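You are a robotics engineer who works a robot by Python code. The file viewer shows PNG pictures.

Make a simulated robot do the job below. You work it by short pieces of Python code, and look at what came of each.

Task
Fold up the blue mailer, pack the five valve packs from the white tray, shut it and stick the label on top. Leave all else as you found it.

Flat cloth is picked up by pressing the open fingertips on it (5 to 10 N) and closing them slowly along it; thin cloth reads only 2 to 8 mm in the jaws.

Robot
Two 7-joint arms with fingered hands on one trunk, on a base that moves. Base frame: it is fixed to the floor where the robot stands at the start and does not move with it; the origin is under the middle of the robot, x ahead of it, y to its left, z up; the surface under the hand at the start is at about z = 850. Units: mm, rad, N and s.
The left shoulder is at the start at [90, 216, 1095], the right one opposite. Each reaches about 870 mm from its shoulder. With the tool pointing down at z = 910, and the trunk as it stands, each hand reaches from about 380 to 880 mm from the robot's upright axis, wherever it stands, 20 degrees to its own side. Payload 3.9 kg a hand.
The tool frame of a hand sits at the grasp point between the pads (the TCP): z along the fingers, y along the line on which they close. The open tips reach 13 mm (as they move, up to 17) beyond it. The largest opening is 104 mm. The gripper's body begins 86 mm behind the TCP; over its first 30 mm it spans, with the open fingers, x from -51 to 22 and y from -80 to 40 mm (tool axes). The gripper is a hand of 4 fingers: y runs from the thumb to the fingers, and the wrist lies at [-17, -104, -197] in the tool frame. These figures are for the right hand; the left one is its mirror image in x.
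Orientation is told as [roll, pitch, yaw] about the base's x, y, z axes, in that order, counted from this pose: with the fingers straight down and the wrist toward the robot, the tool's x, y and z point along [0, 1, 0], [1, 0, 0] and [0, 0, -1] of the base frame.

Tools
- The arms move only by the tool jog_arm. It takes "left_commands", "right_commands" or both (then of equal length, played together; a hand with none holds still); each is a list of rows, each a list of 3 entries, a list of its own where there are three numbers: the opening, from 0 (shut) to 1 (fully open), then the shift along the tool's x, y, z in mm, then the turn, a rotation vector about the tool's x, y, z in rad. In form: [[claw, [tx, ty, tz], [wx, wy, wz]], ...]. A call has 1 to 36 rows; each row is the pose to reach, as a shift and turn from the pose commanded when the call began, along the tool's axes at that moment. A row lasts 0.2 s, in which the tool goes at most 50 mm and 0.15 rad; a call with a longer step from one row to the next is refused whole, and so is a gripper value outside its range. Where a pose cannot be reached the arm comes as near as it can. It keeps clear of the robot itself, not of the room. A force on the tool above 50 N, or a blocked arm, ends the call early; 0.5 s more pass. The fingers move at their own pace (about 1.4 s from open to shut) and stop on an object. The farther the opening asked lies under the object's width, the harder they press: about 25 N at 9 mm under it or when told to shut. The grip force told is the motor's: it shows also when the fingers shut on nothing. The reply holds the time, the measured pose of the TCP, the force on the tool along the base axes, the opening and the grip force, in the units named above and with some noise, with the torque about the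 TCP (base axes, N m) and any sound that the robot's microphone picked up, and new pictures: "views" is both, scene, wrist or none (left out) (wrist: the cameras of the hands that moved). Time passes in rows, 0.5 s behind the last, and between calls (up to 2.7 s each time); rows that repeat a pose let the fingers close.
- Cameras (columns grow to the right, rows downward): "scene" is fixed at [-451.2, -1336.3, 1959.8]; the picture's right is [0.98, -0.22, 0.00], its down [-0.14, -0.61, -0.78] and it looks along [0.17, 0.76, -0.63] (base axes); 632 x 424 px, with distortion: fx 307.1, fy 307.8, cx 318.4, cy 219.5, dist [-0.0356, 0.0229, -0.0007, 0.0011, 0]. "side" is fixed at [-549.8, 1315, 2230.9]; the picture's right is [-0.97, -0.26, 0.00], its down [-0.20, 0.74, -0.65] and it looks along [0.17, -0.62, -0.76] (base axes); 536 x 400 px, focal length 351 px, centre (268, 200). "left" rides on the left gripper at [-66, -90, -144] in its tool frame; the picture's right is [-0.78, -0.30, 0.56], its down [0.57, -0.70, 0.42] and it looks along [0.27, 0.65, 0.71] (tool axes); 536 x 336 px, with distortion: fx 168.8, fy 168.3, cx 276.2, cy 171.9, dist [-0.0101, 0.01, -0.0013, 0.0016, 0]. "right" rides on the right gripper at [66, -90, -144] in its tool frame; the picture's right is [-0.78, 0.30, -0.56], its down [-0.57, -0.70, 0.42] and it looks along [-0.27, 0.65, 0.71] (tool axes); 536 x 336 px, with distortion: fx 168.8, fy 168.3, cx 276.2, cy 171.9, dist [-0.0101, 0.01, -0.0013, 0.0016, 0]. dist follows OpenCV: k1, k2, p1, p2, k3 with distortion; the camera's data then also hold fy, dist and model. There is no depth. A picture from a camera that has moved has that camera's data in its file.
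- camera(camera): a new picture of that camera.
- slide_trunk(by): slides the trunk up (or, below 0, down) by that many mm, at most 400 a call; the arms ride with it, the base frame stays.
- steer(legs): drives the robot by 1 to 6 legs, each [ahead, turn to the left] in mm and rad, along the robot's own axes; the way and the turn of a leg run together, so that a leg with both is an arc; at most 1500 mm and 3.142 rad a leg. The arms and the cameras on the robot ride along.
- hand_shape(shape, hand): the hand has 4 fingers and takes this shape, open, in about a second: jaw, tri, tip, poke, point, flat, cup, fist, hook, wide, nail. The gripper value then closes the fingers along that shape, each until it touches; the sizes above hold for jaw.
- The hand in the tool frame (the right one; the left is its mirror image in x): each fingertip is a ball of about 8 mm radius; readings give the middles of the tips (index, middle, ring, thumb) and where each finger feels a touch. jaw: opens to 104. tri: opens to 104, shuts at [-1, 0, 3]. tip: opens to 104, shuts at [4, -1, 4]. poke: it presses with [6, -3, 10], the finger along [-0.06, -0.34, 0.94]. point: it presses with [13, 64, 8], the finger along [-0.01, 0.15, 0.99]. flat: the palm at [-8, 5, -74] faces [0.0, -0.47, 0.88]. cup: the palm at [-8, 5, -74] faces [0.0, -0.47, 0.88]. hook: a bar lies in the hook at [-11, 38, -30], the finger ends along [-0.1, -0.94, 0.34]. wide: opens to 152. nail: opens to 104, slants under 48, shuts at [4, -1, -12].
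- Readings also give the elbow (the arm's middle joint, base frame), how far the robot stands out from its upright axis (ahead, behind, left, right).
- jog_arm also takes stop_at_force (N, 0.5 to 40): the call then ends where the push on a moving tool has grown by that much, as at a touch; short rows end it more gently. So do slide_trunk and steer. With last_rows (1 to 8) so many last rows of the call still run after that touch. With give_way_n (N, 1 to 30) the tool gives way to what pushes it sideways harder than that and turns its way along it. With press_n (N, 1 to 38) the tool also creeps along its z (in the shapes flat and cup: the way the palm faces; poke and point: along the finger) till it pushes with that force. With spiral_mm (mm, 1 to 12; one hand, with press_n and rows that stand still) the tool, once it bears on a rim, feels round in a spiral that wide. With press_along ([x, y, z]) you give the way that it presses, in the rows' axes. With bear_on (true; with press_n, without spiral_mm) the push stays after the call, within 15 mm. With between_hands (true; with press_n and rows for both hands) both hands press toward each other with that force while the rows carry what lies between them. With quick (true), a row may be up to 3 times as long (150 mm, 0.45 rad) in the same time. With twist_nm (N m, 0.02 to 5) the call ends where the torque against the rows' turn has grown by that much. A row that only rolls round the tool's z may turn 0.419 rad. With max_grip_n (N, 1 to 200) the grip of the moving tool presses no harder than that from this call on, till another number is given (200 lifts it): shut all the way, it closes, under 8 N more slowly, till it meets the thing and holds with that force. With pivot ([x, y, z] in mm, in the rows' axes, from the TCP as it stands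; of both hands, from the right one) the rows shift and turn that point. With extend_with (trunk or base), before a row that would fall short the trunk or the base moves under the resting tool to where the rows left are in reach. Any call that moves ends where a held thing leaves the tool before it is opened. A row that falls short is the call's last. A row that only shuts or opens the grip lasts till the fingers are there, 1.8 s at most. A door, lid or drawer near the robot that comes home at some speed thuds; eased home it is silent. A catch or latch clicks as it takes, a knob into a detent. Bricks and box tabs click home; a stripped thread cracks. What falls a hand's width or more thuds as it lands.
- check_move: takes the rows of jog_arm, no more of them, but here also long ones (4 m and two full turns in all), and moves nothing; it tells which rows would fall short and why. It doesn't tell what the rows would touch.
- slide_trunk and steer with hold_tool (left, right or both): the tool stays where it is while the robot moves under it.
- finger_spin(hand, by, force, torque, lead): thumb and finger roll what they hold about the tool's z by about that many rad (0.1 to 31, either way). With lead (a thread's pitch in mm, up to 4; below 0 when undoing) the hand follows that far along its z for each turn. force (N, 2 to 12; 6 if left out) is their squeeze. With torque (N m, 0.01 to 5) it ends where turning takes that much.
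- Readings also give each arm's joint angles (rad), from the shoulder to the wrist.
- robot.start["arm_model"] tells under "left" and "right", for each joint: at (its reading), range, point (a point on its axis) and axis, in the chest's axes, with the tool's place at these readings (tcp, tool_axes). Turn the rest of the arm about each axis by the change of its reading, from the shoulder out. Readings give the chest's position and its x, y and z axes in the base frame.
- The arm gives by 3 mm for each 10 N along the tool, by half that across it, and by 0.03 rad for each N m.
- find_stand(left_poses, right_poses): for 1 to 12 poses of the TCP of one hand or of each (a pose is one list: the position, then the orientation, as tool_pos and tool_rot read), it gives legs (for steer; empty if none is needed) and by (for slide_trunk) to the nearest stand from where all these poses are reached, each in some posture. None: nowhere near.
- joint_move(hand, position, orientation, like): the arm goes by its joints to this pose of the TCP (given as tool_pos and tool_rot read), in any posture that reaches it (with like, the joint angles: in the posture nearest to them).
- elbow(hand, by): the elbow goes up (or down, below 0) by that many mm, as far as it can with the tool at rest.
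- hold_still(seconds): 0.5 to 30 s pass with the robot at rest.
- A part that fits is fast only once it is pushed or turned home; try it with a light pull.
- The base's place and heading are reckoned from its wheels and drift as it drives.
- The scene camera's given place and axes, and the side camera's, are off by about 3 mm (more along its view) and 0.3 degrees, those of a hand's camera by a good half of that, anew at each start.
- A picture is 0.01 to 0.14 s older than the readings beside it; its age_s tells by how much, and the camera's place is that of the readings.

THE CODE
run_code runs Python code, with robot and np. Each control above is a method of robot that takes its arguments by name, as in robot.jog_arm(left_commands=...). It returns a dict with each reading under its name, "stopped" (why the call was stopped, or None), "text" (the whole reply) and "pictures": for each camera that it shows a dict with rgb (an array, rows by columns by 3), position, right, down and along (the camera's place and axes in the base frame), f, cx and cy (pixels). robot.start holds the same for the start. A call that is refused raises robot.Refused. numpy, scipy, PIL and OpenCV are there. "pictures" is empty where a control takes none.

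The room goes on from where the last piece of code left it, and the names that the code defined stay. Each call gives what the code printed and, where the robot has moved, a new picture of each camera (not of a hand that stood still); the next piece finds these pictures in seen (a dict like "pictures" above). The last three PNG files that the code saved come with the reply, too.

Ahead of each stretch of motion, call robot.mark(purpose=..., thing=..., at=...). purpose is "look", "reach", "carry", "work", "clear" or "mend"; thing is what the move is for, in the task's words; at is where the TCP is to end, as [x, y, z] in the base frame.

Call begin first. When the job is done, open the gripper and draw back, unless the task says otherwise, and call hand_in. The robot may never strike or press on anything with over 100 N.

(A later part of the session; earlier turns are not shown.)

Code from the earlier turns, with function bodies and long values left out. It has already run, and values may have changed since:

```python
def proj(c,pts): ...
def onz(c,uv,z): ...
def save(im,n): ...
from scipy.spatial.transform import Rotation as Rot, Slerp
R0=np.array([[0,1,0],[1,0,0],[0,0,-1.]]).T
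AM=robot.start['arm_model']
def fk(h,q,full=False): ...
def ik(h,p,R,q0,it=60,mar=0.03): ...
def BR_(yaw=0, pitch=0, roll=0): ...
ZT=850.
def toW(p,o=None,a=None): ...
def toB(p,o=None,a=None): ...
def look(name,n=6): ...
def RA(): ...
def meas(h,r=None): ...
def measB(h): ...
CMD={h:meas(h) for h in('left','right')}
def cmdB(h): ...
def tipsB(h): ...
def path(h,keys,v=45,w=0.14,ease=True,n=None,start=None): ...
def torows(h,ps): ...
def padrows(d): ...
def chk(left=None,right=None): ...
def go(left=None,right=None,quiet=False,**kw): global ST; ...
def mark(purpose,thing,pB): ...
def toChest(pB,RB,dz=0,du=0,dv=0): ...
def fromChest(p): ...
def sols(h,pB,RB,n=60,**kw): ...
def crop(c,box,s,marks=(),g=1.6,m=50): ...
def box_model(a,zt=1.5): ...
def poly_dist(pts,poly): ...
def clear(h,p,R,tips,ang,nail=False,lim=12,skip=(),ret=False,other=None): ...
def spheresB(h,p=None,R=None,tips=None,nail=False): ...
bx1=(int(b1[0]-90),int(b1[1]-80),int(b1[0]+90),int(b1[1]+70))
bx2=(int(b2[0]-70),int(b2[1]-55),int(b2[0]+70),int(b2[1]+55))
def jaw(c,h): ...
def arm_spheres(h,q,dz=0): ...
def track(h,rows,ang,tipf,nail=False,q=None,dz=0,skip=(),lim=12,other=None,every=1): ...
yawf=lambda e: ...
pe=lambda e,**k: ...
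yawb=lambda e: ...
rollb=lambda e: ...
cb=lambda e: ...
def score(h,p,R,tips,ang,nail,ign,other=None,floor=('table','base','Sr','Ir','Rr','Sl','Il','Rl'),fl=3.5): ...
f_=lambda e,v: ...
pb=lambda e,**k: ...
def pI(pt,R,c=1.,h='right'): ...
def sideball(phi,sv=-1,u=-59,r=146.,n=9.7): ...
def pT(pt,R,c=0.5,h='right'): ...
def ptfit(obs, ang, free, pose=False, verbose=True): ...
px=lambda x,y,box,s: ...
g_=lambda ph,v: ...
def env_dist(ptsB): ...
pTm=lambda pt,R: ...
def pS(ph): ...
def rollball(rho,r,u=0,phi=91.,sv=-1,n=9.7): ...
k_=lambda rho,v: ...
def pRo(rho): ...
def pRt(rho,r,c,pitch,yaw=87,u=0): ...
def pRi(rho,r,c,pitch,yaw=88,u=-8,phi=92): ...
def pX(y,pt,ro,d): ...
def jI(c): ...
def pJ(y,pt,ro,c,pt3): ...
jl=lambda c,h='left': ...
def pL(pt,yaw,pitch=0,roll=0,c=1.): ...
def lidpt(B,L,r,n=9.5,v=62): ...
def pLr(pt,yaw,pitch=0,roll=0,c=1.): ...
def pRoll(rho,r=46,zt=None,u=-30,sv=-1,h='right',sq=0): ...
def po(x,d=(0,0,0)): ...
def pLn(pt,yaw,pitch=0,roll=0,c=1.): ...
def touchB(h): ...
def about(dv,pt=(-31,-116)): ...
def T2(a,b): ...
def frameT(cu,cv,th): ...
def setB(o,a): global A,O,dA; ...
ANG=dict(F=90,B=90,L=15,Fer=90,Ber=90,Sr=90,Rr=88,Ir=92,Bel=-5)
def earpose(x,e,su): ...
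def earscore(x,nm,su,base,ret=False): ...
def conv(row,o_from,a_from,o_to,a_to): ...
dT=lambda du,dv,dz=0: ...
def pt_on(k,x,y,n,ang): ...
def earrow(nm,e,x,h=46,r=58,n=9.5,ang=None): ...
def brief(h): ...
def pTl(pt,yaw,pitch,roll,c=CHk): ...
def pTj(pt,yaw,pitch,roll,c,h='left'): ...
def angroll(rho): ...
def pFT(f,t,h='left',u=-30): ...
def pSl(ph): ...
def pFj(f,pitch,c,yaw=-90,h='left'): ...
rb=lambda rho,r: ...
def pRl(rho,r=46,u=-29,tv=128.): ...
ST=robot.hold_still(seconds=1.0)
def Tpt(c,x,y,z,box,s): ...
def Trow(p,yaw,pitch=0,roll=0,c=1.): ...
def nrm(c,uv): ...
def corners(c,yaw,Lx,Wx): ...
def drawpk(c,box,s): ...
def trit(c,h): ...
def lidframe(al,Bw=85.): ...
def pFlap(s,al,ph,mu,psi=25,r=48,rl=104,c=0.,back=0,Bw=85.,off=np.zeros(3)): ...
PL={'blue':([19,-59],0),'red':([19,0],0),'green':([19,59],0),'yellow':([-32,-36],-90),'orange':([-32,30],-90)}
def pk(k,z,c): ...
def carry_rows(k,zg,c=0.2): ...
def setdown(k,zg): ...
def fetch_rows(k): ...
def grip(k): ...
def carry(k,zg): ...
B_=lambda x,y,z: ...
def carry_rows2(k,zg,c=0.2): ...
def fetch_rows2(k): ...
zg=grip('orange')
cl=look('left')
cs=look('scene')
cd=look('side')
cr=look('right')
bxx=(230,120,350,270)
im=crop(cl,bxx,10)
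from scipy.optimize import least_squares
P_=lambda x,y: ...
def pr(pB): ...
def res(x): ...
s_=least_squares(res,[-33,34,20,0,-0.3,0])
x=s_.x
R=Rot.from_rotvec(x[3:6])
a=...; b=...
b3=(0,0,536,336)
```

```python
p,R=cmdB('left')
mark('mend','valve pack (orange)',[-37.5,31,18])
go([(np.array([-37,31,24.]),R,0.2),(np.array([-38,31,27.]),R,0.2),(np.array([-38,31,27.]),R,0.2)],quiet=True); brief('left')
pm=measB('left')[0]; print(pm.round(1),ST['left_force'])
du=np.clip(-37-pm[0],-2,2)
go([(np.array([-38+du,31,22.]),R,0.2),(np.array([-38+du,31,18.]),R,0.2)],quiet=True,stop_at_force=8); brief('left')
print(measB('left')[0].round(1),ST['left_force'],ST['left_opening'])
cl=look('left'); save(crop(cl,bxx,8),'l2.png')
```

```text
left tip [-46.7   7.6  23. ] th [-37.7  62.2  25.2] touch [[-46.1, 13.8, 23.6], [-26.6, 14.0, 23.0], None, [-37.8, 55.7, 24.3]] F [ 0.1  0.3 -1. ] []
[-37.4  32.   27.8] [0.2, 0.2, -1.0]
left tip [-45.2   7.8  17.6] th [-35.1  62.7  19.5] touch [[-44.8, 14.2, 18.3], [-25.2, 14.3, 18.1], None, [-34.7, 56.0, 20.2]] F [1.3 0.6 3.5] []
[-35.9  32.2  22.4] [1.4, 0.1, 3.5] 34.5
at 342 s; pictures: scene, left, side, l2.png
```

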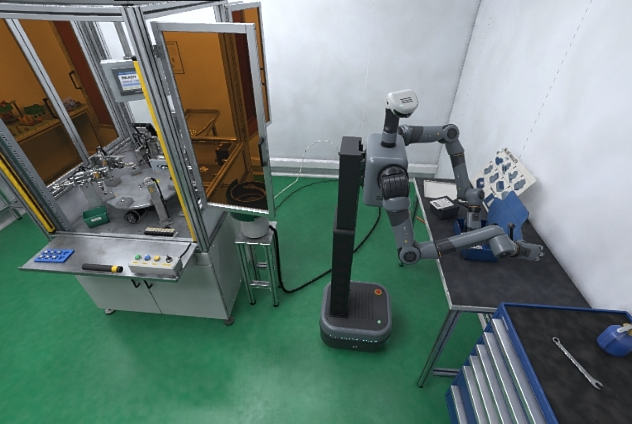

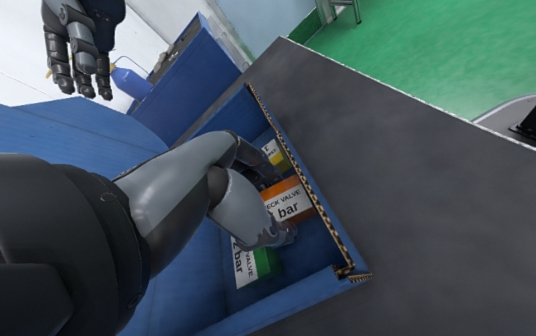

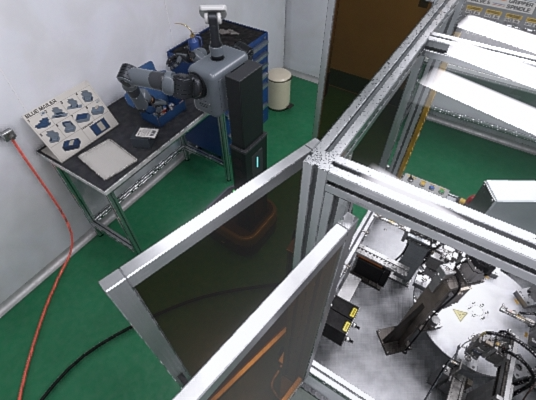

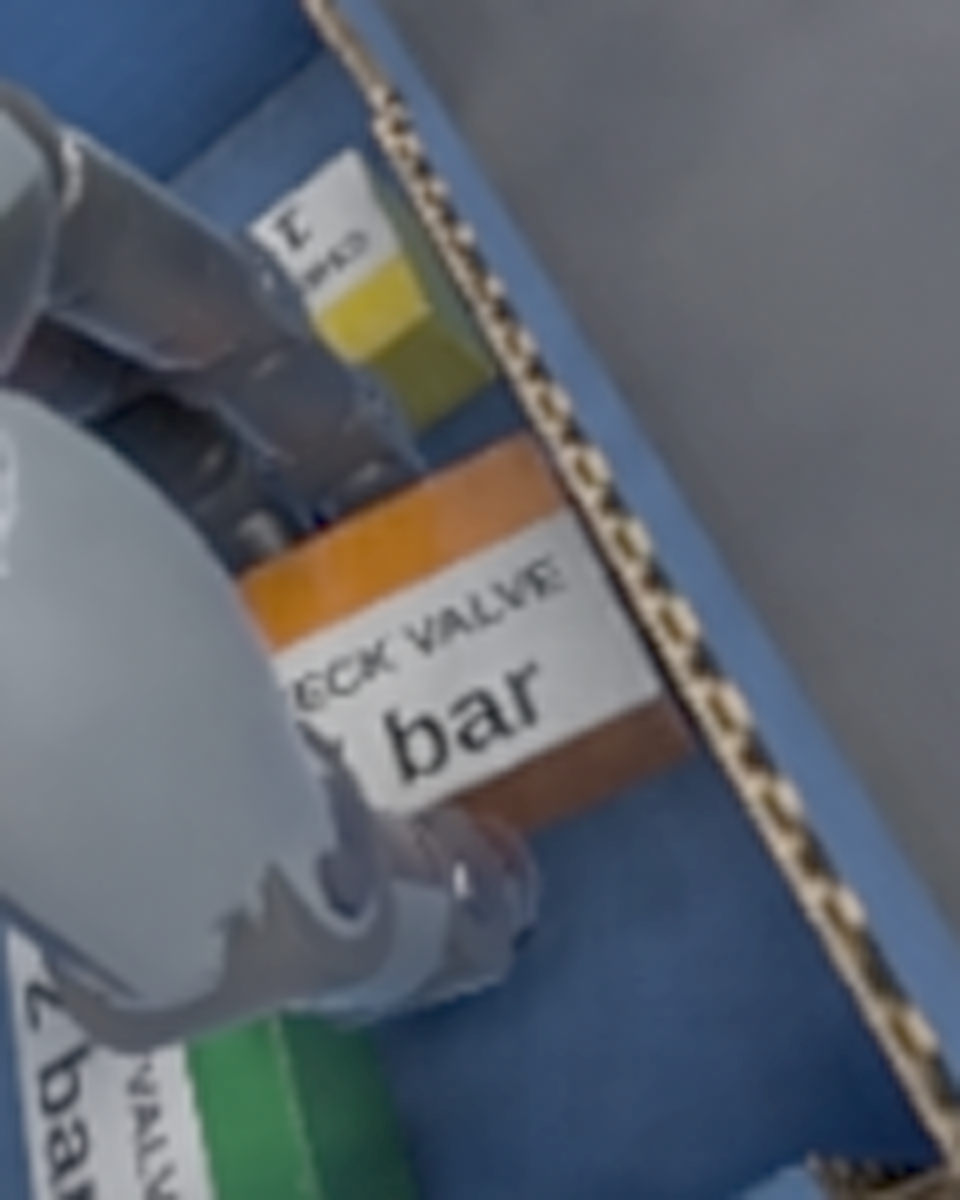

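```python
P_=lambda x,y:px(x,y,bxx,8)
def res(x):
    c0=x[:3]; R=Rot.from_rotvec(x[3:6]).as_matrix()
    f=lambda a,b,c_:pr(c0+R@np.array([a,b,c_]))
    r=[f(-28,-21,10)-P_(530,432),f(-28,21,10)-P_(662,690),f(-28,21,-10)-P_(694,752)]
    def ln(A_,B_,q):
        d=B_-A_; d/=np.linalg.norm(d); return [np.cross(d,q-A_)]
    r+=[ln(f(-28,-21,10),f(28,-21,10),P_(240,578)),ln(f(-28,21,10),f(28,21,10),P_(410,812)),ln(f(-28,21,-10),f(28,21,-10),P_(535,830))]
    r.append([(c0[1]-34.5)/3,(c0[0]+37)/15,(c0+R@np.array([-28,0,-10]))[2]-3.5])
    return np.concatenate(r)
s_=least_squares(res,[-33,34,20,0,-0.3,0]); x=s_.x; R=Rot.from_rotvec(x[3:6])
print(x[:3].round(1),R.as_euler('xyz',degrees=True).round(1),s_.fun.round(2))
for a in(-28,28):
    for b in(-21,21): print(a,b,(x[:3]+R.apply([a,b,-10])).round(1),(x[:3]+R.apply([a,b,10])).round(1))
print(cmdB('left')[0],ST['stopped'])
```

```text
[-38.2  34.7  19.5] [  0.6 -13.   -0.5] [-0.16 -0.06  0.03  0.05  0.17  0.15  0.01 -0.08 -0.11  0.05 -0.08 -0.04]
-28 -21 [-63.3  14.    3.3] [-67.8  13.8  22.7]
-28 21 [-63.1  56.    3.7] [-67.6  55.8  23.1]
28 -21 [-8.8 13.5 15.8] [-13.3  13.4  35.3]
28 21 [-8.5 55.5 16.2] [-13.   55.4  35.7]
[-37.57  31.    18.  ] None
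at 342 s; pictures: none, as the robot has not moved
```

```python
p,R=cmdB('left')
mark('mend','valve pack (orange)',p+[0,0,-2])
go([(p+[0,0,-2.5],R,0.2)],quiet=True); print(measB('left')[0].round(1),ST['left_force'])
mark('clear','valve pack (orange)',p+[0,0,60])
go([(p+[0,0,0],R,0.46)],quiet=True); brief('left')
cl=look('left'); save(crop(cl,bxx,8),'l2.png')
print(ST['left_joint angles'],ST['right_joint angles'])
```

```text
[-35.6  31.5  20.9] [2.5, -0.4, 4.8]
left tip [-49.    2.3  15.4] th [-38.7  66.9  16. ] touch [None, [-28.6, -23.8, 24.4], None, None] F [0.2 1.  0.4] []
[1.567, 0.627, -2.388, 1.436, 0.393, 0.428, 0.976] [0.229, 0.243, 0.044, 1.787, 0.663, -0.901, 0.873]
at 344 s; pictures: scene, left, side, l2.png
```

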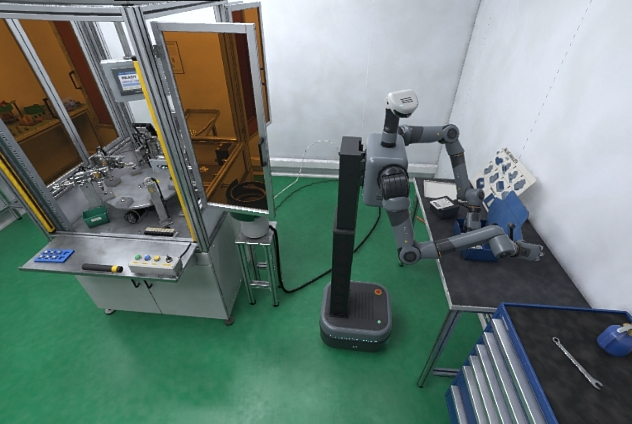

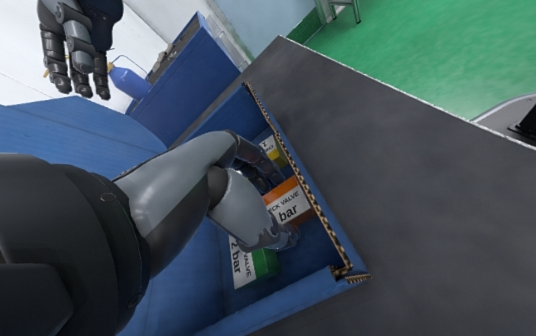

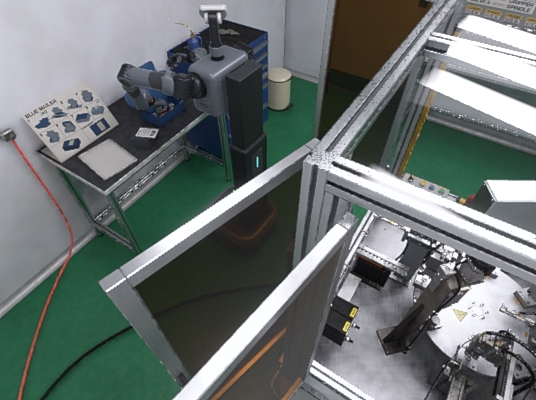

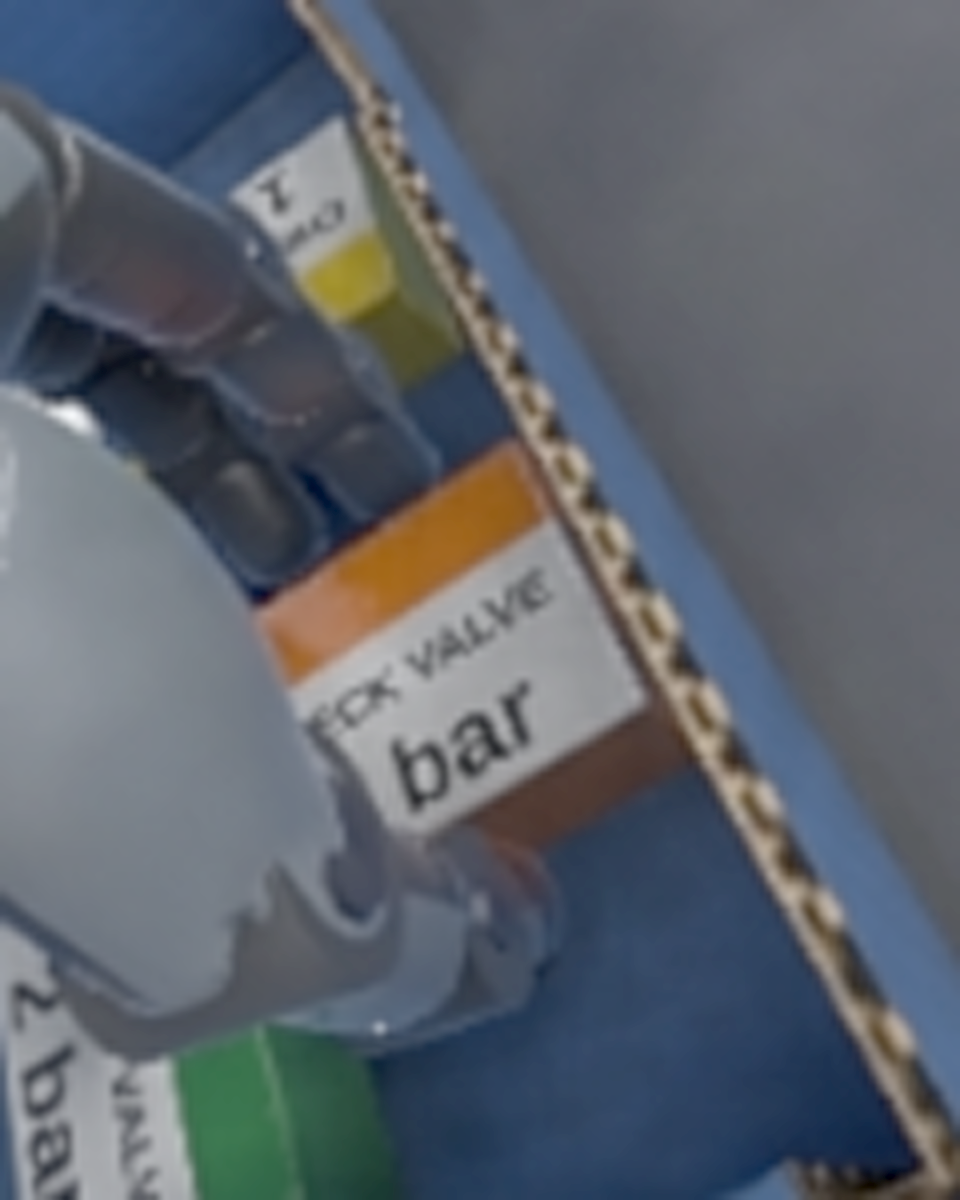

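```python
np.set_printoptions(precision=2,suppress=True,linewidth=170)
print(AM['left']['_rg'].T); print(AM['right']['_rg'].T)
KEYS=[(76,0,-28,25),(76,50,5,25),(80,98,35,25),(105,97,34,34),(132,96,33,42)]
for s,h in((1,'left'),(-1,'right')):
    for k in KEYS:
        p,R,c=pFlap(s,*k); print(h,k,p.round(0),Rot.from_matrix(R@R0.T).as_euler('xyz',degrees=True).round(0),'wrist',(p+R@np.array([17*s,-104,-197])).round(0)); sols(h,p,R,n=30)
```

```text
[[-1.15 -0.4  -2.57  0.03 -2.86 -2.01 -3.  ]
 [ 2.97  2.57  2.57  2.51  2.86  2.01  3.  ]]
[[-1.15 -0.4  -2.57  0.03 -2.86 -2.01 -3.  ]
 [ 2.97  2.57  2.57  2.51  2.86  2.01  3.  ]]
left (76, 0, -28, 25) [107. 162. 179.] [-62.   1.  25.] wrist [-63. 282. 260.]
   (-1, -1) mg 0.82 [ 0.42  0.97 -0.79  1.7   0.16 -0.29  2.17] elbow [-371.  437.  304.]
   (-1, 1) mg 0.06 [ 1.84 -0.23  2.51  1.59 -0.34 -1.22 -0.76] elbow [-223.   74.  486.]
   (1, -1) mg 0.94 [ 0.44  0.97 -0.6   1.48 -1.9   0.26 -2.06] elbow [-363.  438.  312.]
left (76, 50, 5, 25) [ 71. 144. 188.] [-55.  12.  47.] wrist [-109.  202.  307.]
   (-1, -1) mg 0.58 [ 0.17  0.37 -0.38  1.94  0.01 -1.05  1.85] elbow [-418.  313.  191.]
   (-1, 1) mg 0.11 [ 0.16 -0.29  0.    1.9  -0.18 -1.09  1.2 ] elbow [-428.  134.  187.]
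   (1, -1) mg 0.21 [ 0.99  1.23 -1.19  1.88 -2.65  0.79 -0.53] elbow [-309.  451.  435.]
   (1, 1) mg 0.00 [ 0.16  0.28  0.01  1.88 -2.86  1.06 -1.75] elbow [-419.  297.  186.]
left (80, 98, 35, 25) [ 52. 106. 189.] [-60.  18.  68.] wrist [-141.  104.  302.]
   (-1, -1) mg 0.59 [ 0.16  0.19 -0.54  1.89 -0.46 -1.25  2.37] elbow [-423.  258.  177.]
   (1, -1) mg 0.36 [ 1.89  0.77 -2.16  1.88 -2.5   1.06  0.59] elbow [-216.  295.  578.]
   (1, 1) mg 0.01 [-0.01 -0.39  0.02  2.04  2.72  1.03 -1.63] elbow [-471.  112.  188.]
left (105, 97, 34, 34) [  7. 106. 166.] [-75.  12.  64.] wrist [-209.  107.  221.]
   (-1, -1) mg 0.38 [-0.21 -0.02 -0.47  1.85 -0.99 -0.7   2.54] elbow [-534.  203.  168.]
   (1, -1) mg 0.16 [ 0.17  0.67 -0.63  2.13  2.7   1.17 -0.38] elbow [-421.  384.  227.]
left (132, 96, 33, 42) [-25. 107. 122.] [-92.   3.  61.] wrist [-248.  109.  104.]
   (-1, -1) mg 0.50 [ 0.43  0.77 -1.4   1.64 -1.05 -1.37 -2.5 ] elbow [-370.  391.  255.]
   (1, -1) mg 0.54 [ 0.01  0.58 -0.8   1.97  1.97  1.03  0.1 ] elbow [-471.  362.  203.]
right (76, 0, -28, 25) [ 107. -162.  179.] [ 62.   1. -25.] wrist [ -63. -282.  260.]
   (-1, -1) mg 0.80 [ 0.37  0.86 -0.68  1.71  0.33 -0.37  1.9 ] elbow [-381. -425.  279.]
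   (-1, 1) mg 0.08 [ 1.8  -0.32  2.41  1.6  -0.28 -1.23 -0.68] elbow [-235.  -64.  467.]
   (1, -1) mg 0.01 [ 1.35  1.19 -1.74  1.73  2.85  0.34  0.18] elbow [-283. -433.  484.]
right (76, 50, 5, 25) [  71. -144.  188.] [ 55.  12. -47.] wrist [-109. -202.  307.]
   (-1, -1) mg 0.47 [ 0.15  0.07 -0.24  1.9  -0.07 -1.08  1.57] elbow [-428. -237.  174.]
   (-1, 1) mg 0.00 [ 0.19 -0.4   0.05  1.88 -0.22 -1.07  1.11] elbow [-426. -112.  198.]
   (1, -1) mg 0.21 [ 1.05  1.2  -1.26  1.87 -2.66  0.79 -0.5 ] elbow [-306. -451.  441.]
right (80, 98, 35, 25) [  52. -106.  189.] [ 60.  18. -68.] wrist [-141. -104.  302.]
   (-1, -1) mg 0.50 [ 0.15  0.1  -0.52  1.86 -0.5  -1.23  2.31] elbow [-431. -238.  174.]
   (1, -1) mg 0.30 [ 1.98  0.65 -2.26  1.85 -2.44  1.    0.68] elbow [-218. -266.  595.]
right (105, 97, 34, 34) [   7. -106.  166.] [ 75.  12. -64.] wrist [-209. -107.  221.]
   (-1, -1) mg 0.44 [ 1.32  0.88 -2.12  2.01 -0.17 -1.49 -2.31] elbow [-238. -377.  437.]
   (1, -1) mg 0.01 [ 0.61  0.9  -1.06  2.1   2.86  1.37 -0.01] elbow [-333. -420.  311.]
right (132, 96, 33, 42) [ -25. -107.  122.] [ 92.   3. -61.] wrist [-248. -109.  104.]
   (-1, -1) mg 0.49 [ 0.43  0.74 -1.39  1.62 -1.06 -1.36 -2.51] elbow [-375. -391.  251.]
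   (1, -1) mg 0.56 [-0.13  0.39 -0.64  1.96  1.85  0.82  0.01] elbow [-519. -319.  182.]
at 344 s; pictures: none, as the robot has not moved
```

```python
CMD['left']=meas('left'); p,R=cmdB('left')
preL=pFlap(1,76,0,-28,25,c=0.45,back=55)
print(preL[0],measB('right')[0],pFlap(-1,76,0,-28,25,c=0.45,back=55)[0])
k1=(np.array([-34,33,110.]),R,0.46)
Rm=Slerp([0,1],Rot.from_matrix([R,preL[1]]))
k2=(np.array([-15,120,175.]),Rm(0.4).as_matrix(),0.46)
k3=(np.array([50,215,205.]),Rm(0.85).as_matrix(),0.46)
rowsL=path('left',[k1,k2,k3,preL])
print(len(rowsL), np.degrees(Rot.from_matrix(R.T@preL[1]).magnitude()))
q=track('left',rowsL,ANG,jaw,every=2)
longrows=[k1,k2,k3,preL]+[pFlap(1,*k) for k in KEYS]
chk(left=longrows)
chk(right=[pFlap(-1,*k) for k in KEYS])
```

```text
[112.78 211.35 201.84] [ 103.22 -213.01  205.8 ] [ 112.78 -211.35  201.84]
19 125.79258761137092
0 [-38.  33.  41.] q [ 1.6  0.7 -2.4  1.5  0.4  0.4  1. ]   | 
2 [-33.  34. 118.] q [ 1.8  0.8 -2.4  1.6  0.4  0.5  1.1]   | 
4 [-28.  54. 145.] q [ 1.8  0.9 -2.4  1.7  0.5  0.4  1.1]   | 
6 [-22.  88. 163.] q [ 1.7  1.1 -2.3  1.8  0.6  0.4  1.2]   | 
8 [-15. 121. 175.] q [ 1.6  1.3 -2.3  1.9  0.7  0.4  1.2]   | 
10 [ -3. 153. 187.] q [ 1.5  1.4 -2.2  1.9  0.9  0.4  1.2]   | 
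12 [ 13. 187. 198.] q [ 1.4  1.5 -2.   1.9  1.1  0.3  1.1]   | 
14 [ 35. 211. 204.] q [ 1.3  1.5 -1.9  2.   1.5  0.3  1. ]   | 
16 [ 68. 215. 205.] q [ 1.4  1.4 -1.9  1.9  2.2  0.3  0.6]   | 
18 [113. 211. 202.] q [ 1.5  1.3 -2.   1.8  2.5  0.3  0.5]   | index/sheet:8 index_tip/sheet:9 middle/sheet:10 middle_tip/sheet:11
9 rows: left hand would fall short: row 6, 7, 8, 9 (row 6: joint 3, 5 at its end (1 is at the shoulder); short by 25.0 mm and 0.262 rad; another posture of the arm reaches the last pose; with extend_with the robot looks for a place from which the rows are in reach)
left fingertips at the last pose, as now bent (base frame): [[641.0, -226.0, 980.0], [642.0, -224.0, 959.0], [572.0, -210.0, 940.0], [592.0, -269.0, 974.0]]
5 rows: right hand would fall short: row 5 (row 5: joint 7 at its end (1 is at the shoulder); short by 30.0 mm and 0.175 rad; another posture of the arm reaches the last pose; with extend_with the robot looks for a place from which the rows are in reach)
right fingertips at the last pose, as now bent (base frame): [[554.0, -478.0, 982.0], [554.0, -477.0, 961.0], [551.0, -476.0, 940.0], [542.0, -415.0, 975.0]]
at 344 s; pictures: scene, side
```

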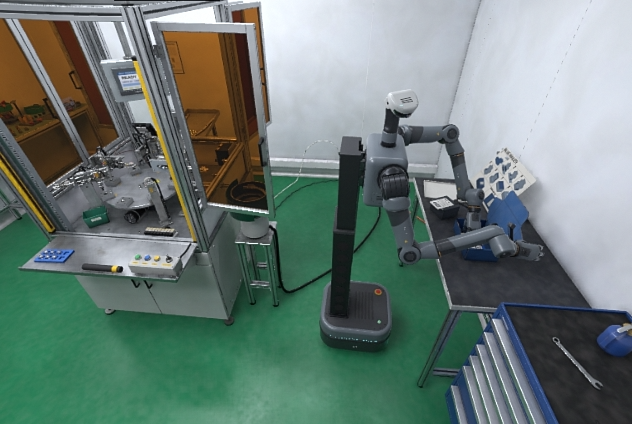

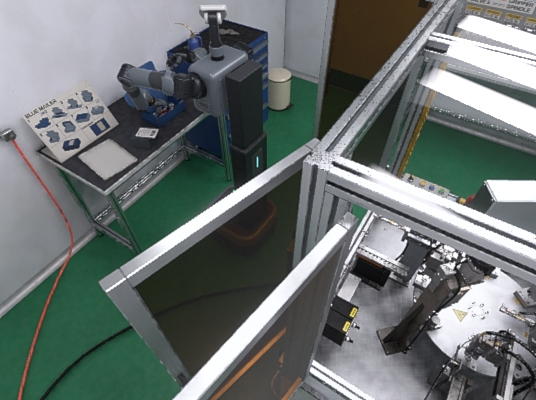

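```python
def swivel(h,pB,RB,q0,dz=0,step=0.06,n=60):
    """walk the self-motion both ways, ignoring J7 limit wrap"""
    p,R=toChest(pB,RB,dz=dz); m=AM[h]; out=[]
    def solve(q):
        for k in range(30):
            pp,RR,pts,axs=fk(h,q,True); e=np.r_[(p-pp)/200,Rot.from_matrix(R@RR.T).as_rotvec()]
            J=np.r_[np.cross(axs,pp-pts).T/200,axs.T]
            if np.linalg.norm(e)<1e-4: break
            dq=J.T@np.linalg.solve(J@J.T+1e-4*np.eye(6),e); q=q+dq*min(1,0.3/np.abs(dq).max())
        return q,J
    q0,J=solve(np.array(q0,float)); n0=np.linalg.svd(J)[2][-1]
    for sg in(-1,1):
        q=q0.copy(); nn=n0*sg; L=[]
        for i in range(n):
            q,J=solve(q+nn*step); n1=np.linalg.svd(J)[2][-1]; nn=n1*np.sign(n1@nn)
            if (q[:4]<m['_rg'][:4,0]).any() or (q[:4]>m['_rg'][:4,1]).any(): break
            L.append(q)
        out=L[::-1]+[q0] if sg<0 else out+L
    return out
q=np.array(ST['right_joint angles'])
for k in KEYS:
    p,R,c=pFlap(-1,*k); S=swivel('right',p,R,q)
    print(k)
    for qq in S[::8]: print('   ',qq,'elbow',fromChest(fk('right',qq,True)[2][3]).round(0))
    q=min(S,key=lambda a:abs(a[1]-0.15))
```

```text
(76, 0, -28, 25)
    [ 0.44 -0.39  0.49  1.72  0.35 -1.11  0.36] elbow [-369. -119.  217.]
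    [ 0.3  -0.16  0.22  1.73  0.46 -1.    0.6 ] elbow [-390. -181.  189.]
    [ 0.23  0.12 -0.02  1.74  0.54 -0.85  0.86] elbow [-403. -254.  183.]
    [ 0.22  0.39 -0.23  1.74  0.57 -0.69  1.15] elbow [-405. -326.  200.]
    [ 0.27  0.63 -0.43  1.74  0.52 -0.53  1.46] elbow [-397. -382.  233.]
    [ 0.35  0.82 -0.63  1.72  0.38 -0.4   1.8 ] elbow [-385. -418.  270.]
    [ 0.44  0.94 -0.8   1.69  0.18 -0.3   2.15] elbow [-372. -438.  301.]
    [ 0.53  1.02 -0.95  1.64 -0.07 -0.23  2.5 ] elbow [-360. -448.  326.]
    [ 0.61  1.08 -1.06  1.6  -0.34 -0.19  2.86] elbow [-350. -453.  347.]
    [ 0.7   1.12 -1.17  1.55 -0.62 -0.15  3.22] elbow [-341. -456.  366.]
(76, 50, 5, 25)
    [ 0.18 -0.38  0.04  1.88 -0.21 -1.07  1.13] elbow [-427. -117.  196.]
    [ 0.14 -0.07 -0.16  1.9  -0.12 -1.08  1.43] elbow [-430. -198.  175.]
    [ 0.17  0.24 -0.33  1.91 -0.03 -1.07  1.73] elbow [-423. -283.  181.]
    [ 0.24  0.54 -0.51  1.93  0.05 -1.02  2.04] elbow [-406. -359.  215.]
    [ 0.36  0.81 -0.72  1.95  0.09 -0.96  2.34] elbow [-381. -415.  268.]
    [ 0.55  1.02 -0.97  1.97  0.11 -0.9   2.62] elbow [-355. -447.  329.]
    [ 0.79  1.16 -1.27  1.97  0.09 -0.84  2.87] elbow [-332. -457.  386.]
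    [ 1.06  1.22 -1.59  1.97  0.06 -0.79  3.1 ] elbow [-311. -454.  435.]
    [ 1.33  1.21 -1.91  1.96  0.01 -0.75  3.32] elbow [-292. -441.  480.]
(80, 98, 35, 25)
    [ 0.02 -0.38 -0.28  1.82 -0.73 -1.02  1.92] elbow [-466. -111.  191.]
    [ 0.1  -0.06 -0.43  1.84 -0.59 -1.16  2.17] elbow [-447. -194.  172.]
    [ 0.2   0.23 -0.59  1.88 -0.43 -1.27  2.43] elbow [-416. -274.  182.]
    [ 0.34  0.51 -0.78  1.92 -0.27 -1.34  2.69] elbow [-378. -341.  217.]
    [ 0.54  0.73 -1.    1.96 -0.11 -1.37  2.94] elbow [-339. -387.  272.]
    [ 0.78  0.89 -1.26  2.    0.02 -1.36  3.18] elbow [-303. -409.  335.]
    [ 1.05  0.98 -1.56  2.02  0.12 -1.32  3.4 ] elbow [-273. -411.  397.]
    [ 1.34  0.99 -1.86  2.04  0.21 -1.27  3.61] elbow [-250. -396.  458.]
    [ 1.62  0.92 -2.16  2.05  0.29 -1.19  3.82] elbow [-232. -364.  516.]
(105, 97, 34, 34)
    [-0.33 -0.37 -0.35  1.82 -1.04 -0.48  2.23] elbow [-551. -109.  194.]
    [-0.22 -0.07 -0.47  1.84 -1.   -0.68  2.5 ] elbow [-537. -192.  170.]
    [-0.09  0.23 -0.62  1.86 -0.91 -0.87  2.74] elbow [-504. -274.  170.]
    [ 0.08  0.49 -0.8   1.88 -0.8  -1.06  2.96] elbow [-457. -342.  194.]
    [ 0.29  0.71 -1.03  1.91 -0.67 -1.21  3.18] elbow [-404. -390.  235.]
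    [ 0.53  0.86 -1.3   1.94 -0.54 -1.32  3.39] elbow [-352. -413.  286.]
    [ 0.81  0.93 -1.59  1.97 -0.41 -1.41  3.6 ] elbow [-306. -416.  339.]
    [ 1.09  0.93 -1.89  1.99 -0.28 -1.46  3.8 ] elbow [-266. -402.  393.]
    [ 1.37  0.86 -2.17  2.01 -0.14 -1.49  4.01] elbow [-233. -370.  446.]
    [ 1.62  0.72 -2.43  2.04  0.01 -1.49  4.25] elbow [-208. -319.  497.]
(132, 96, 33, 42)
    [ 1.39  0.45 -2.54  1.76 -0.09 -1.85  4.48] elbow [-202. -271.  407.]
    [ 1.2   0.61 -2.32  1.72 -0.36 -1.8   4.27] elbow [-227. -324.  374.]
    [ 0.98  0.72 -2.06  1.68 -0.59 -1.7   4.08] elbow [-264. -363.  336.]
    [ 0.74  0.77 -1.77  1.65 -0.81 -1.57  3.93] elbow [-309. -386.  298.]
    [ 0.5   0.76 -1.47  1.63 -1.   -1.41  3.8 ] elbow [-360. -392.  261.]
    [ 0.26  0.68 -1.18  1.6  -1.2  -1.23  3.71] elbow [-414. -382.  226.]
    [ 0.05  0.54 -0.91  1.58 -1.41 -1.02  3.64] elbow [-468. -353.  197.]
    [-0.12  0.35 -0.66  1.57 -1.65 -0.8   3.63] elbow [-515. -309.  178.]
    [-0.24  0.16 -0.46  1.58 -1.94 -0.59  3.71] elbow [-549. -257.  171.]
    [-0.33 -0.01 -0.29  1.61 -2.27 -0.43  3.87] elbow [-568. -211.  173.]
    [-0.38 -0.14 -0.18  1.66 -2.63 -0.31  4.12] elbow [-577. -177.  179.]
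    [-0.41 -0.23 -0.11  1.72 -2.98 -0.23  4.4 ] elbow [-582. -153.  186.]
    [-0.44 -0.3  -0.08  1.79 -3.34 -0.18  4.7 ] elbow [-584. -134.  192.]
    [-0.46 -0.36 -0.07  1.85 -3.69 -0.15  5.  ] elbow [-585. -117.  199.]
at 344 s; pictures: none, as the robot has not moved
```

```python
def ikfree(h,pB,RB,q,dz=0):
    p,R=toChest(pB,RB,dz=dz)
    for k in range(60):
        pp,RR,pts,axs=fk(h,q,True); e=np.r_[(p-pp)/200,Rot.from_matrix(R@RR.T).as_rotvec()]
        J=np.r_[np.cross(axs,pp-pts).T/200,axs.T]
        if np.linalg.norm(e)<1e-4: break
        dq=J.T@np.linalg.solve(J@J.T+1e-3*np.eye(6),e); q=q+dq*min(1,0.2/np.abs(dq).max())
    return q
q0=np.array([-0.1,0.2,-0.6,1.8,-0.9,-0.9,2.7])
for al in(120,130):
  for psi in(42,55,68):
    for mu in(25,35):
      o=[]
      for dz in(-160,-80,0):
        p,R,c=pFlap(-1,al,96,mu,psi); S=np.array(swivel('right',p,R,ikfree('right',p,R,q0,dz),dz=dz,n=30))
        S=S[(S[:,1]>-0.1)]
        i=np.argmin(S[:,6]); j=np.argmin(abs(S[:,1]-0.3))
        o.append('dz%d: J7min %.2f (J2 %.2f) J7@.3 %.2f J6 %.2f'%(dz,S[i,6],S[i,1],S[j,6],S[j,5]))
      an=dict(ANG,L=al-85,Dl=96,Dr=96)
      print(al,psi,mu,' | '.join(o),'||',clear('right',p,R,jaw(0.03,'right'),an,lim=6))
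```

```text
120 42 25 dz-160: J7min 2.42 (J2 -0.08) J7@.3 2.67 J6 -1.31 | dz-80: J7min 2.68 (J2 -0.07) J7@.3 2.88 J6 -1.14 | dz0: J7min 3.00 (J2 -0.09) J7@.3 3.11 J6 -1.01 || index_tip/Dr:-1 middle_tip/Dr:-1 thumb_tip/Dr:-1 ring_tip/Dr:1 thumb/Dr:2
120 42 35 dz-160: J7min 2.21 (J2 -0.09) J7@.3 2.55 J6 -1.05 | dz-80: J7min 2.46 (J2 -0.08) J7@.3 2.77 J6 -0.84 | dz0: J7min 2.90 (J2 -0.10) J7@.3 3.09 J6 -0.71 || index_tip/Dr:-2 middle_tip/Dr:-2 thumb/Dr:-2 thumb_tip/Dr:-2 ring_tip/Dr:0
120 55 25 dz-160: J7min 2.20 (J2 -0.08) J7@.3 2.48 J6 -1.56 | dz-80: J7min 2.33 (J2 -0.09) J7@.3 2.63 J6 -1.35 | dz0: J7min 2.53 (J2 -0.09) J7@.3 2.80 J6 -1.16 || index_tip/Dr:-1 middle_tip/Dr:-1 thumb_tip/Dr:-1 ring_tip/Dr:2 thumb/Dr:3
120 55 35 dz-160: J7min 2.04 (J2 -0.10) J7@.3 2.39 J6 -1.36 | dz-80: J7min 2.16 (J2 -0.07) J7@.3 2.52 J6 -1.12 | dz0: J7min 2.30 (J2 -0.10) J7@.3 2.69 J6 -0.91 || index_tip/Dr:-2 middle_tip/Dr:-2 thumb_tip/Dr:-2 thumb/Dr:-1 ring_tip/Dr:2
120 68 25 dz-160: J7min 2.09 (J2 -0.08) J7@.3 2.43 J6 -1.83 | dz-80: J7min 2.16 (J2 -0.09) J7@.3 2.50 J6 -1.61 | dz0: J7min 2.28 (J2 -0.07) J7@.3 2.58 J6 -1.38 || index_tip/Dr:-1 middle_tip/Dr:-1 thumb_tip/Dr:-1 thumb/Dr:3 ring_tip/Dr:4
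120 68 35 dz-160: J7min 1.98 (J2 -0.10) J7@.3 2.32 J6 -1.67 | dz-80: J7min 2.05 (J2 -0.07) J7@.3 2.36 J6 -1.42 | dz0: J7min 2.10 (J2 -0.09) J7@.3 2.46 J6 -1.18 || index_tip/Dr:-2 middle_tip/Dr:-2 thumb_tip/Dr:-2 thumb/Dr:-0 ring_tip/Dr:4
130 42 25 dz-160: J7min 2.79 (J2 -0.08) J7@.3 2.93 J6 -1.09 | dz-80: J7min 3.16 (J2 0.05) J7@.3 3.19 J6 -0.99 | dz0: J7min 3.47 (J2 0.26) J7@.3 3.47 J6 -0.99 || index_tip/Dr:-1 middle_tip/Dr:-1 thumb_tip/Dr:-1 ring_tip/Dr:1 thumb/Dr:2
130 42 35 dz-160: J7min 2.62 (J2 -0.07) J7@.3 2.87 J6 -0.80 | dz-80: J7min 3.19 (J2 0.10) J7@.3 3.22 J6 -0.68 | dz0: J7min 3.58 (J2 0.40) J7@.3 3.59 J6 -0.66 || index_tip/Dr:-2 middle_tip/Dr:-2 thumb/Dr:-2 thumb_tip/Dr:-2 ring_tip/Dr:0
130 55 25 dz-160: J7min 2.40 (J2 -0.07) J7@.3 2.64 J6 -1.29 | dz-80: J7min 2.62 (J2 -0.10) J7@.3 2.84 J6 -1.11 | dz0: J7min 2.96 (J2 -0.09) J7@.3 3.10 J6 -0.99 || index_tip/Dr:-1 middle_tip/Dr:-1 thumb_tip/Dr:-1 ring_tip/Dr:2 thumb/Dr:3
130 55 35 dz-160: J7min 2.19 (J2 -0.08) J7@.3 2.54 J6 -1.05 | dz-80: J7min 2.42 (J2 -0.07) J7@.3 2.75 J6 -0.84 | dz0: J7min 2.82 (J2 -0.10) J7@.3 3.06 J6 -0.69 || index_tip/Dr:-2 middle_tip/Dr:-2 thumb_tip/Dr:-2 thumb/Dr:-1 ring_tip/Dr:2
130 68 25 dz-160: J7min 2.19 (J2 -0.08) J7@.3 2.48 J6 -1.57 | dz-80: J7min 2.31 (J2 -0.09) J7@.3 2.62 J6 -1.35 | dz0: J7min 2.50 (J2 -0.08) J7@.3 2.78 J6 -1.16 || index_tip/Dr:-1 middle_tip/Dr:-1 thumb_tip/Dr:-1 thumb/Dr:3 ring_tip/Dr:4
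130 68 35 dz-160: J7min 2.03 (J2 -0.09) J7@.3 2.39 J6 -1.37 | dz-80: J7min 2.14 (J2 -0.06) J7@.3 2.47 J6 -1.11 | dz0: J7min 2.26 (J2 -0.09) J7@.3 2.66 J6 -0.91 || index_tip/Dr:-2 middle_tip/Dr:-2 thumb_tip/Dr:-2 thumb/Dr:-0 ring_tip/Dr:4
at 344 s; pictures: none, as the robot has not moved
```

```python
def KF(psi0,psi1,al1=130): return [(76,0,-28,psi0),(76,50,5,psi0),(80,98,33,psi0),(105,97,32,(psi0+psi1)/2),(al1,96,31,psi1)]
for psi0 in(25,35,45):
    for psi1 in (60,68):
        rows=[pFlap(-1,*k) for k in KF(psi0,psi1)]
        d=padrows({'right':rows}); r=robot.check_move(right_commands=torows('right',rows)); print(psi0,psi1,r['text'].split('\n')[0])
q=np.array(ST['right_joint angles'])
for k in KF(38,64):
    p,R,c=pFlap(-1,*k); S=np.array(swivel('right',p,R,ikfree('right',p,R,q),n=20)); q=S[np.argmin(abs(S[:,1]-0.25))]
    an=dict(ANG,L=k[0]-85,Dl=k[1],Dr=k[1]); pl,Rl_,_=pFlap(1,*k)
    print(k,q,'|',clear('right',p,R,jaw(0.03,'right'),an,lim=15,other=spheresB('left',pl,Rl_,trit(0.03,'left'))),'|',clear('left',pl,Rl_,trit(0.03,'left'),an,lim=15))
```

```text
25 60 every row is in reach
25 68 every row is in reach
35 60 every row is in reach
35 68 every row is in reach
45 60 every row is in reach
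45 68 every row is in reach
(76, 0, -28, 38) [ 0.26  0.25 -0.14  1.75  0.45 -0.89  0.9 ] | index_tip/Dr:-1 middle_tip/Dr:-1 thumb_tip/Dr:-0 ring_tip/Dr:-0 index/Dr:2 middle/Dr:5 ring/Dr:14 | index_tip/Dl:-1 middle_tip/Dl:-1 thumb_tip/Dl:-0 index/Dl:2 middle/Dl:5
(76, 50, 5, 38) [ 0.3   0.26 -0.34  1.88  0.04 -1.34  1.65] | index_tip/Dr:-0 middle_tip/Dr:-0 thumb_tip/Dr:0 ring_tip/Dr:1 thumb/Dr:10 index/Dr:12 middle/Dr:14 | index_tip/Dl:-0 middle_tip/Dl:-0 thumb_tip/Dl:0 thumb/Dl:10 index/Dl:12 middle/Dl:14
(80, 98, 33, 38) [ 0.35  0.25 -0.58  1.87 -0.18 -1.56  2.39] | index_tip/Dr:-2 middle_tip/Dr:-2 thumb_tip/Dr:-2 thumb/Dr:-1 ring_tip/Dr:0 index/Dr:15 | index_tip/Dl:-2 middle_tip/Dl:-2 thumb_tip/Dl:-2 thumb/Dl:-1 index/Dl:15
(105, 97, 32, 51.0) [ 0.06  0.23 -0.63  1.97 -0.51 -1.27  2.47] | index_tip/Dr:-2 middle_tip/Dr:-2 thumb_tip/Dr:-1 thumb/Dr:-0 ring_tip/Dr:1 index/Dr:15 | index_tip/Dl:-2 middle_tip/Dl:-2 thumb_tip/Dl:-1 thumb/Dl:-0 index/Dl:15
(130, 96, 31, 64) [-0.17  0.24 -0.65  1.87 -0.9  -0.88  2.75] | index_tip/Dr:-2 middle_tip/Dr:-2 thumb_tip/Dr:-1 thumb/Dr:1 ring_tip/Dr:4 ring_tip/Rr:10 ring_tip/Sr:10 | index_tip/Dl:-2 middle_tip/Dl:-2 thumb_tip/Dl:-1 thumb/Dl:1 index/Dl:15
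at 344 s; pictures: scene, side
```

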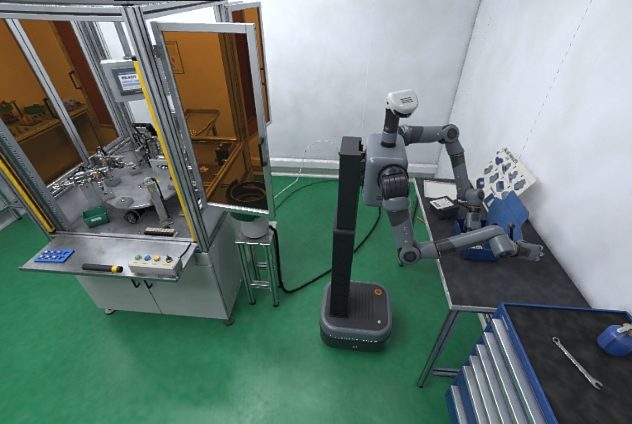

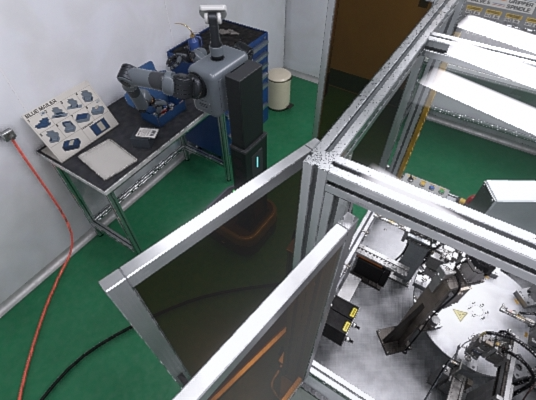

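```python
PSI0=40
preL=pFlap(1,76,0,-28,PSI0,c=0.46,back=50)
qg=np.array(swivel('left',preL[0],preL[1],ikfree('left',preL[0],preL[1],np.array(ST['right_joint angles'])),n=20)); qg=qg[np.argmin(abs(qg[:,1]-0.35))]
print(preL[0],qg)
p,R=cmdB('left')
for top in ([-36,34,125.],[-36,60,135.]):
    qs=ikfree('left',np.array(top),R,np.array(ST['left_joint angles'])); print('start',qs)
    for t in np.linspace(0,1,11):
        q=qs+(qg-qs)*t; pp,RR=fk('left',q); pB=fromChest(pp); RB=RA().T@np.array(ST['chest axes']).T@RR
        S=arm_spheres('left',q); P,_=box_model(ANG); D={k:(poly_dist(S[:,:3],v)-1.5-S[:,3]).min() for k,v in P.items()}; D.update({k:(v-S[:,3]).min() for k,v in env_dist(S[:,:3]).items()}); k=min(D,key=D.get)
        print('  %.1f'%t,pB.round(0),k,round(D[k]),clear('left',pB,RB,trit(0.46,'left'),ANG,lim=30))
```

```text
[115.1  199.37 211.13] [ 0.3   0.35 -0.06  1.78  0.56 -0.96  0.86]
start [ 1.86  0.75 -2.47  1.64  0.36  0.48  1.11]
  0.0 [-36.  34. 125.] T 118 
  0.1 [-54. -57. 124.] T 132 
  0.2 [ -68. -134.  145.] T 152 
  0.3 [ -69. -191.  184.] T 169 
  0.4 [ -52. -221.  231.] T 178 
  0.5 [ -19. -221.  277.] T 178 
  0.6 [  26. -188.  310.] T 170 
  0.7 [  75. -123.  321.] T 157 
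  0.8 [114. -32. 308.] T 145 middle_tip/T:15 ring/T:18 ring_tip/T:23 index_tip/T:25
  0.9 [131.  79. 269.] dispenser 142 ring/T:10 ring_tip/T:13 index_tip/T:16 thumb_tip/T:17 index/T:20 middle_tip/T:22 middle/T:25
  1.0 [115. 199. 211.] dispenser 130 index/sheet:6 middle/sheet:6 middle_tip/sheet:6 index_tip/sheet:9 thumb_tip/Dl:22
start [ 1.88  0.81 -2.5   1.67  0.33  0.52  1.09]
  0.0 [-36.  60. 135.] T 128 
  0.1 [-50. -32. 131.] T 131 
  0.2 [ -61. -113.  149.] T 149 
  0.3 [ -63. -174.  185.] T 166 
  0.4 [ -48. -209.  231.] T 176 
  0.5 [ -17. -212.  277.] T 177 
  0.6 [  27. -182.  311.] T 171 
  0.7 [  75. -120.  324.] T 159 
  0.8 [114. -31. 311.] T 147 middle_tip/T:18 ring/T:21 ring_tip/T:26 index_tip/T:29
  0.9 [131.  79. 271.] dispenser 142 ring/T:11 ring_tip/T:14 index_tip/T:16 thumb_tip/T:17 index/T:21 middle_tip/T:22 middle/T:25
  1.0 [115. 199. 211.] dispenser 130 index/sheet:6 middle/sheet:6 middle_tip/sheet:6 index_tip/sheet:9 thumb_tip/Dl:22
at 344 s; pictures: none, as the robot has not moved
```

```python
CB=lambda:RA().T@np.array(ST['chest axes']).T
def simj(h,qs,qg,ang,c=0.46,n=11,pr_=True,tf=None):
    out=[]
    for t in np.linspace(0,1,n):
        q=qs+(qg-qs)*t; pp,RR=fk(h,q); pB=fromChest(pp); RB=CB()@RR; out.append(pB)
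        if pr_:
            S=arm_spheres(h,q); P,_=box_model(ang); D={k:(poly_dist(S[:,:3],v)-1.5-S[:,3]).min() for k,v in P.items()}; D.update({k:(v-S[:,3]).min() for k,v in env_dist(S[:,:3]).items()}); k=min(D,key=D.get)
            print('  %.1f'%t,pB.round(0),k,round(D[k]),clear(h,pB,RB,(tf or trit)(c,h),ang,lim=30))
    return np.array(out)
p,R=cmdB('left')
mid=(np.array([10,215,205.]),preL[1],0.46)
qg=np.array(swivel('left',mid[0],mid[1],ikfree('left',mid[0],mid[1],qg),n=20)); qg=qg[np.argmin(abs(qg[:,1]-0.4))]; print(qg)
for pos,yaw,pitch in(([-36,150,170.],-90,0),([-30,200,185.],-90,0),([-30,200,185.],-90,-25),([-30,200,185.],-70,-25),([-30,200,185.],-45,-25),([-30,200,185.],-60,-45)):
    Rr=BR_(yaw,pitch,0); rows=path('left',[k1,(np.array(pos),Rr,0.46)]); q=np.array(ST['left_joint angles'])
    for a,b,_ in rows: q,_,_=ik('left',*toChest(a,b),q,60,0.05)
    o=simj('left',q,qg,ANG,pr_=False); print(pos,yaw,pitch,q,'min',o.min(0).round(0),'max',o.max(0).round(0))
```

```text
[-0.04  0.4  -0.03  2.15  0.57 -0.98  0.9 ]
[-36, 150, 170.0] -90 0 [ 1.9   1.07 -2.52  1.67  0.07  0.67  1.17] min [ -81. -166.  150.] max [ 39. 215. 300.]
[-30, 200, 185.0] -90 0 [ 1.89  1.17 -2.52  1.61 -0.02  0.79  1.18] min [ -54. -141.  160.] max [ 41. 215. 295.]
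[-30, 200, 185.0] -90 -25 [ 1.65  1.22 -2.42  1.52  0.37  1.06  0.78] min [ -38. -107.  151.] max [ 39. 215. 265.]
[-30, 200, 185.0] -70 -25 [ 1.58  1.45 -2.28  1.82  0.46  0.66  0.79] min [-34. -68. 166.] max [ 33. 215. 268.]
[-30, 200, 185.0] -45 -25 [ 0.5   1.58 -1.06  2.12  0.46  0.03  0.81] min [-30. 114. 185.] max [ 27. 215. 241.]
[-30, 200, 185.0] -60 -45 [ 1.01  1.52 -1.76  1.9   0.8   0.74  0.4 ] min [-30.  -1. 174.] max [ 28. 215. 248.]
at 344 s; pictures: none, as the robot has not moved
```

```python
fold=[pFlap(1,*k) for k in KF(PSI0,62)]
def cm(h,rows): return robot.check_move(**{h+'_commands':torows(h,rows)})['text'].split('\n')[0][:170]
print(Rot.from_matrix(preL[1]@R0.T).as_euler('xyz',degrees=True))
for pit in(0,-15,-30):
  for y2 in(-30,0):
    for rl in (0,-25):
        ks=[k1,(np.array([-30,150,175.]),BR_(-65,pit*0.7,0),0.46),(np.array([0,205,205.]),BR_(y2,pit,rl),0.46),preL]
        rows=path('left',ks); q=np.array(ST['left_joint angles'])
        for a,b,_ in rows: q,_,_=ik('left',*toChest(a,b),q,60,0.05)
        print(pit,y2,rl,len(rows),q,cm('left',rows+fold))
```

```text
[-48.21  -4.54  21.15]
0 -30 0 20 [ 1.04  1.33 -1.53  1.65 -0.32 -0.16  2.95] every row is in reach
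0 -30 -25 19 [ 0.67  1.23 -1.03  1.77  0.35 -0.34  2.06] every row is in reach
0 0 0 22 [ 1.04  1.33 -1.53  1.65 -0.32 -0.16  2.95] left hand would fall short: row 15, 16, 17, 18, 19, 20, 21, 22, 23, 24, 25, 26, 27 (row 15: joint 5, 7 at its end (1 is at the shoulder); short by 7.0 mm and 0.14 rad; an
0 0 -25 19 [ 0.94  1.31 -1.4   1.69 -0.08 -0.21  2.65] every row is in reach
-15 -30 0 19 [ 0.71  1.24 -1.08  1.76  0.31 -0.32  2.13] every row is in reach
-15 -30 -25 18 [ 0.46  1.05 -0.68  1.79  0.58 -0.5   1.62] every row is in reach
-15 0 0 21 [ 0.84  1.29 -1.27  1.73  0.11 -0.25  2.41] every row is in reach
-15 0 -25 19 [ 0.56  1.15 -0.85  1.78  0.49 -0.41  1.83] every row is in reach
-30 -30 0 20 [ 0.32  0.72 -0.33  1.79  0.64 -0.74  1.2 ] every row is in reach
-30 -30 -25 19 [ 1.84  1.14 -2.29  1.75  2.81  0.33  0.32] left hand would fall short: row 21, 22, 23, 24 (row 21: joint 3, 5 at its end (1 is at the shoulder); short by 35.0 mm and 0.489 rad; another posture of the arm reaches t
-30 0 0 22 [ 0.31  0.7  -0.32  1.79  0.64 -0.75  1.18] every row is in reach
-30 0 -25 19 [ 0.3   0.56 -0.21  1.79  0.61 -0.84  1.05] every row is in reach
at 344 s; pictures: scene, side
```

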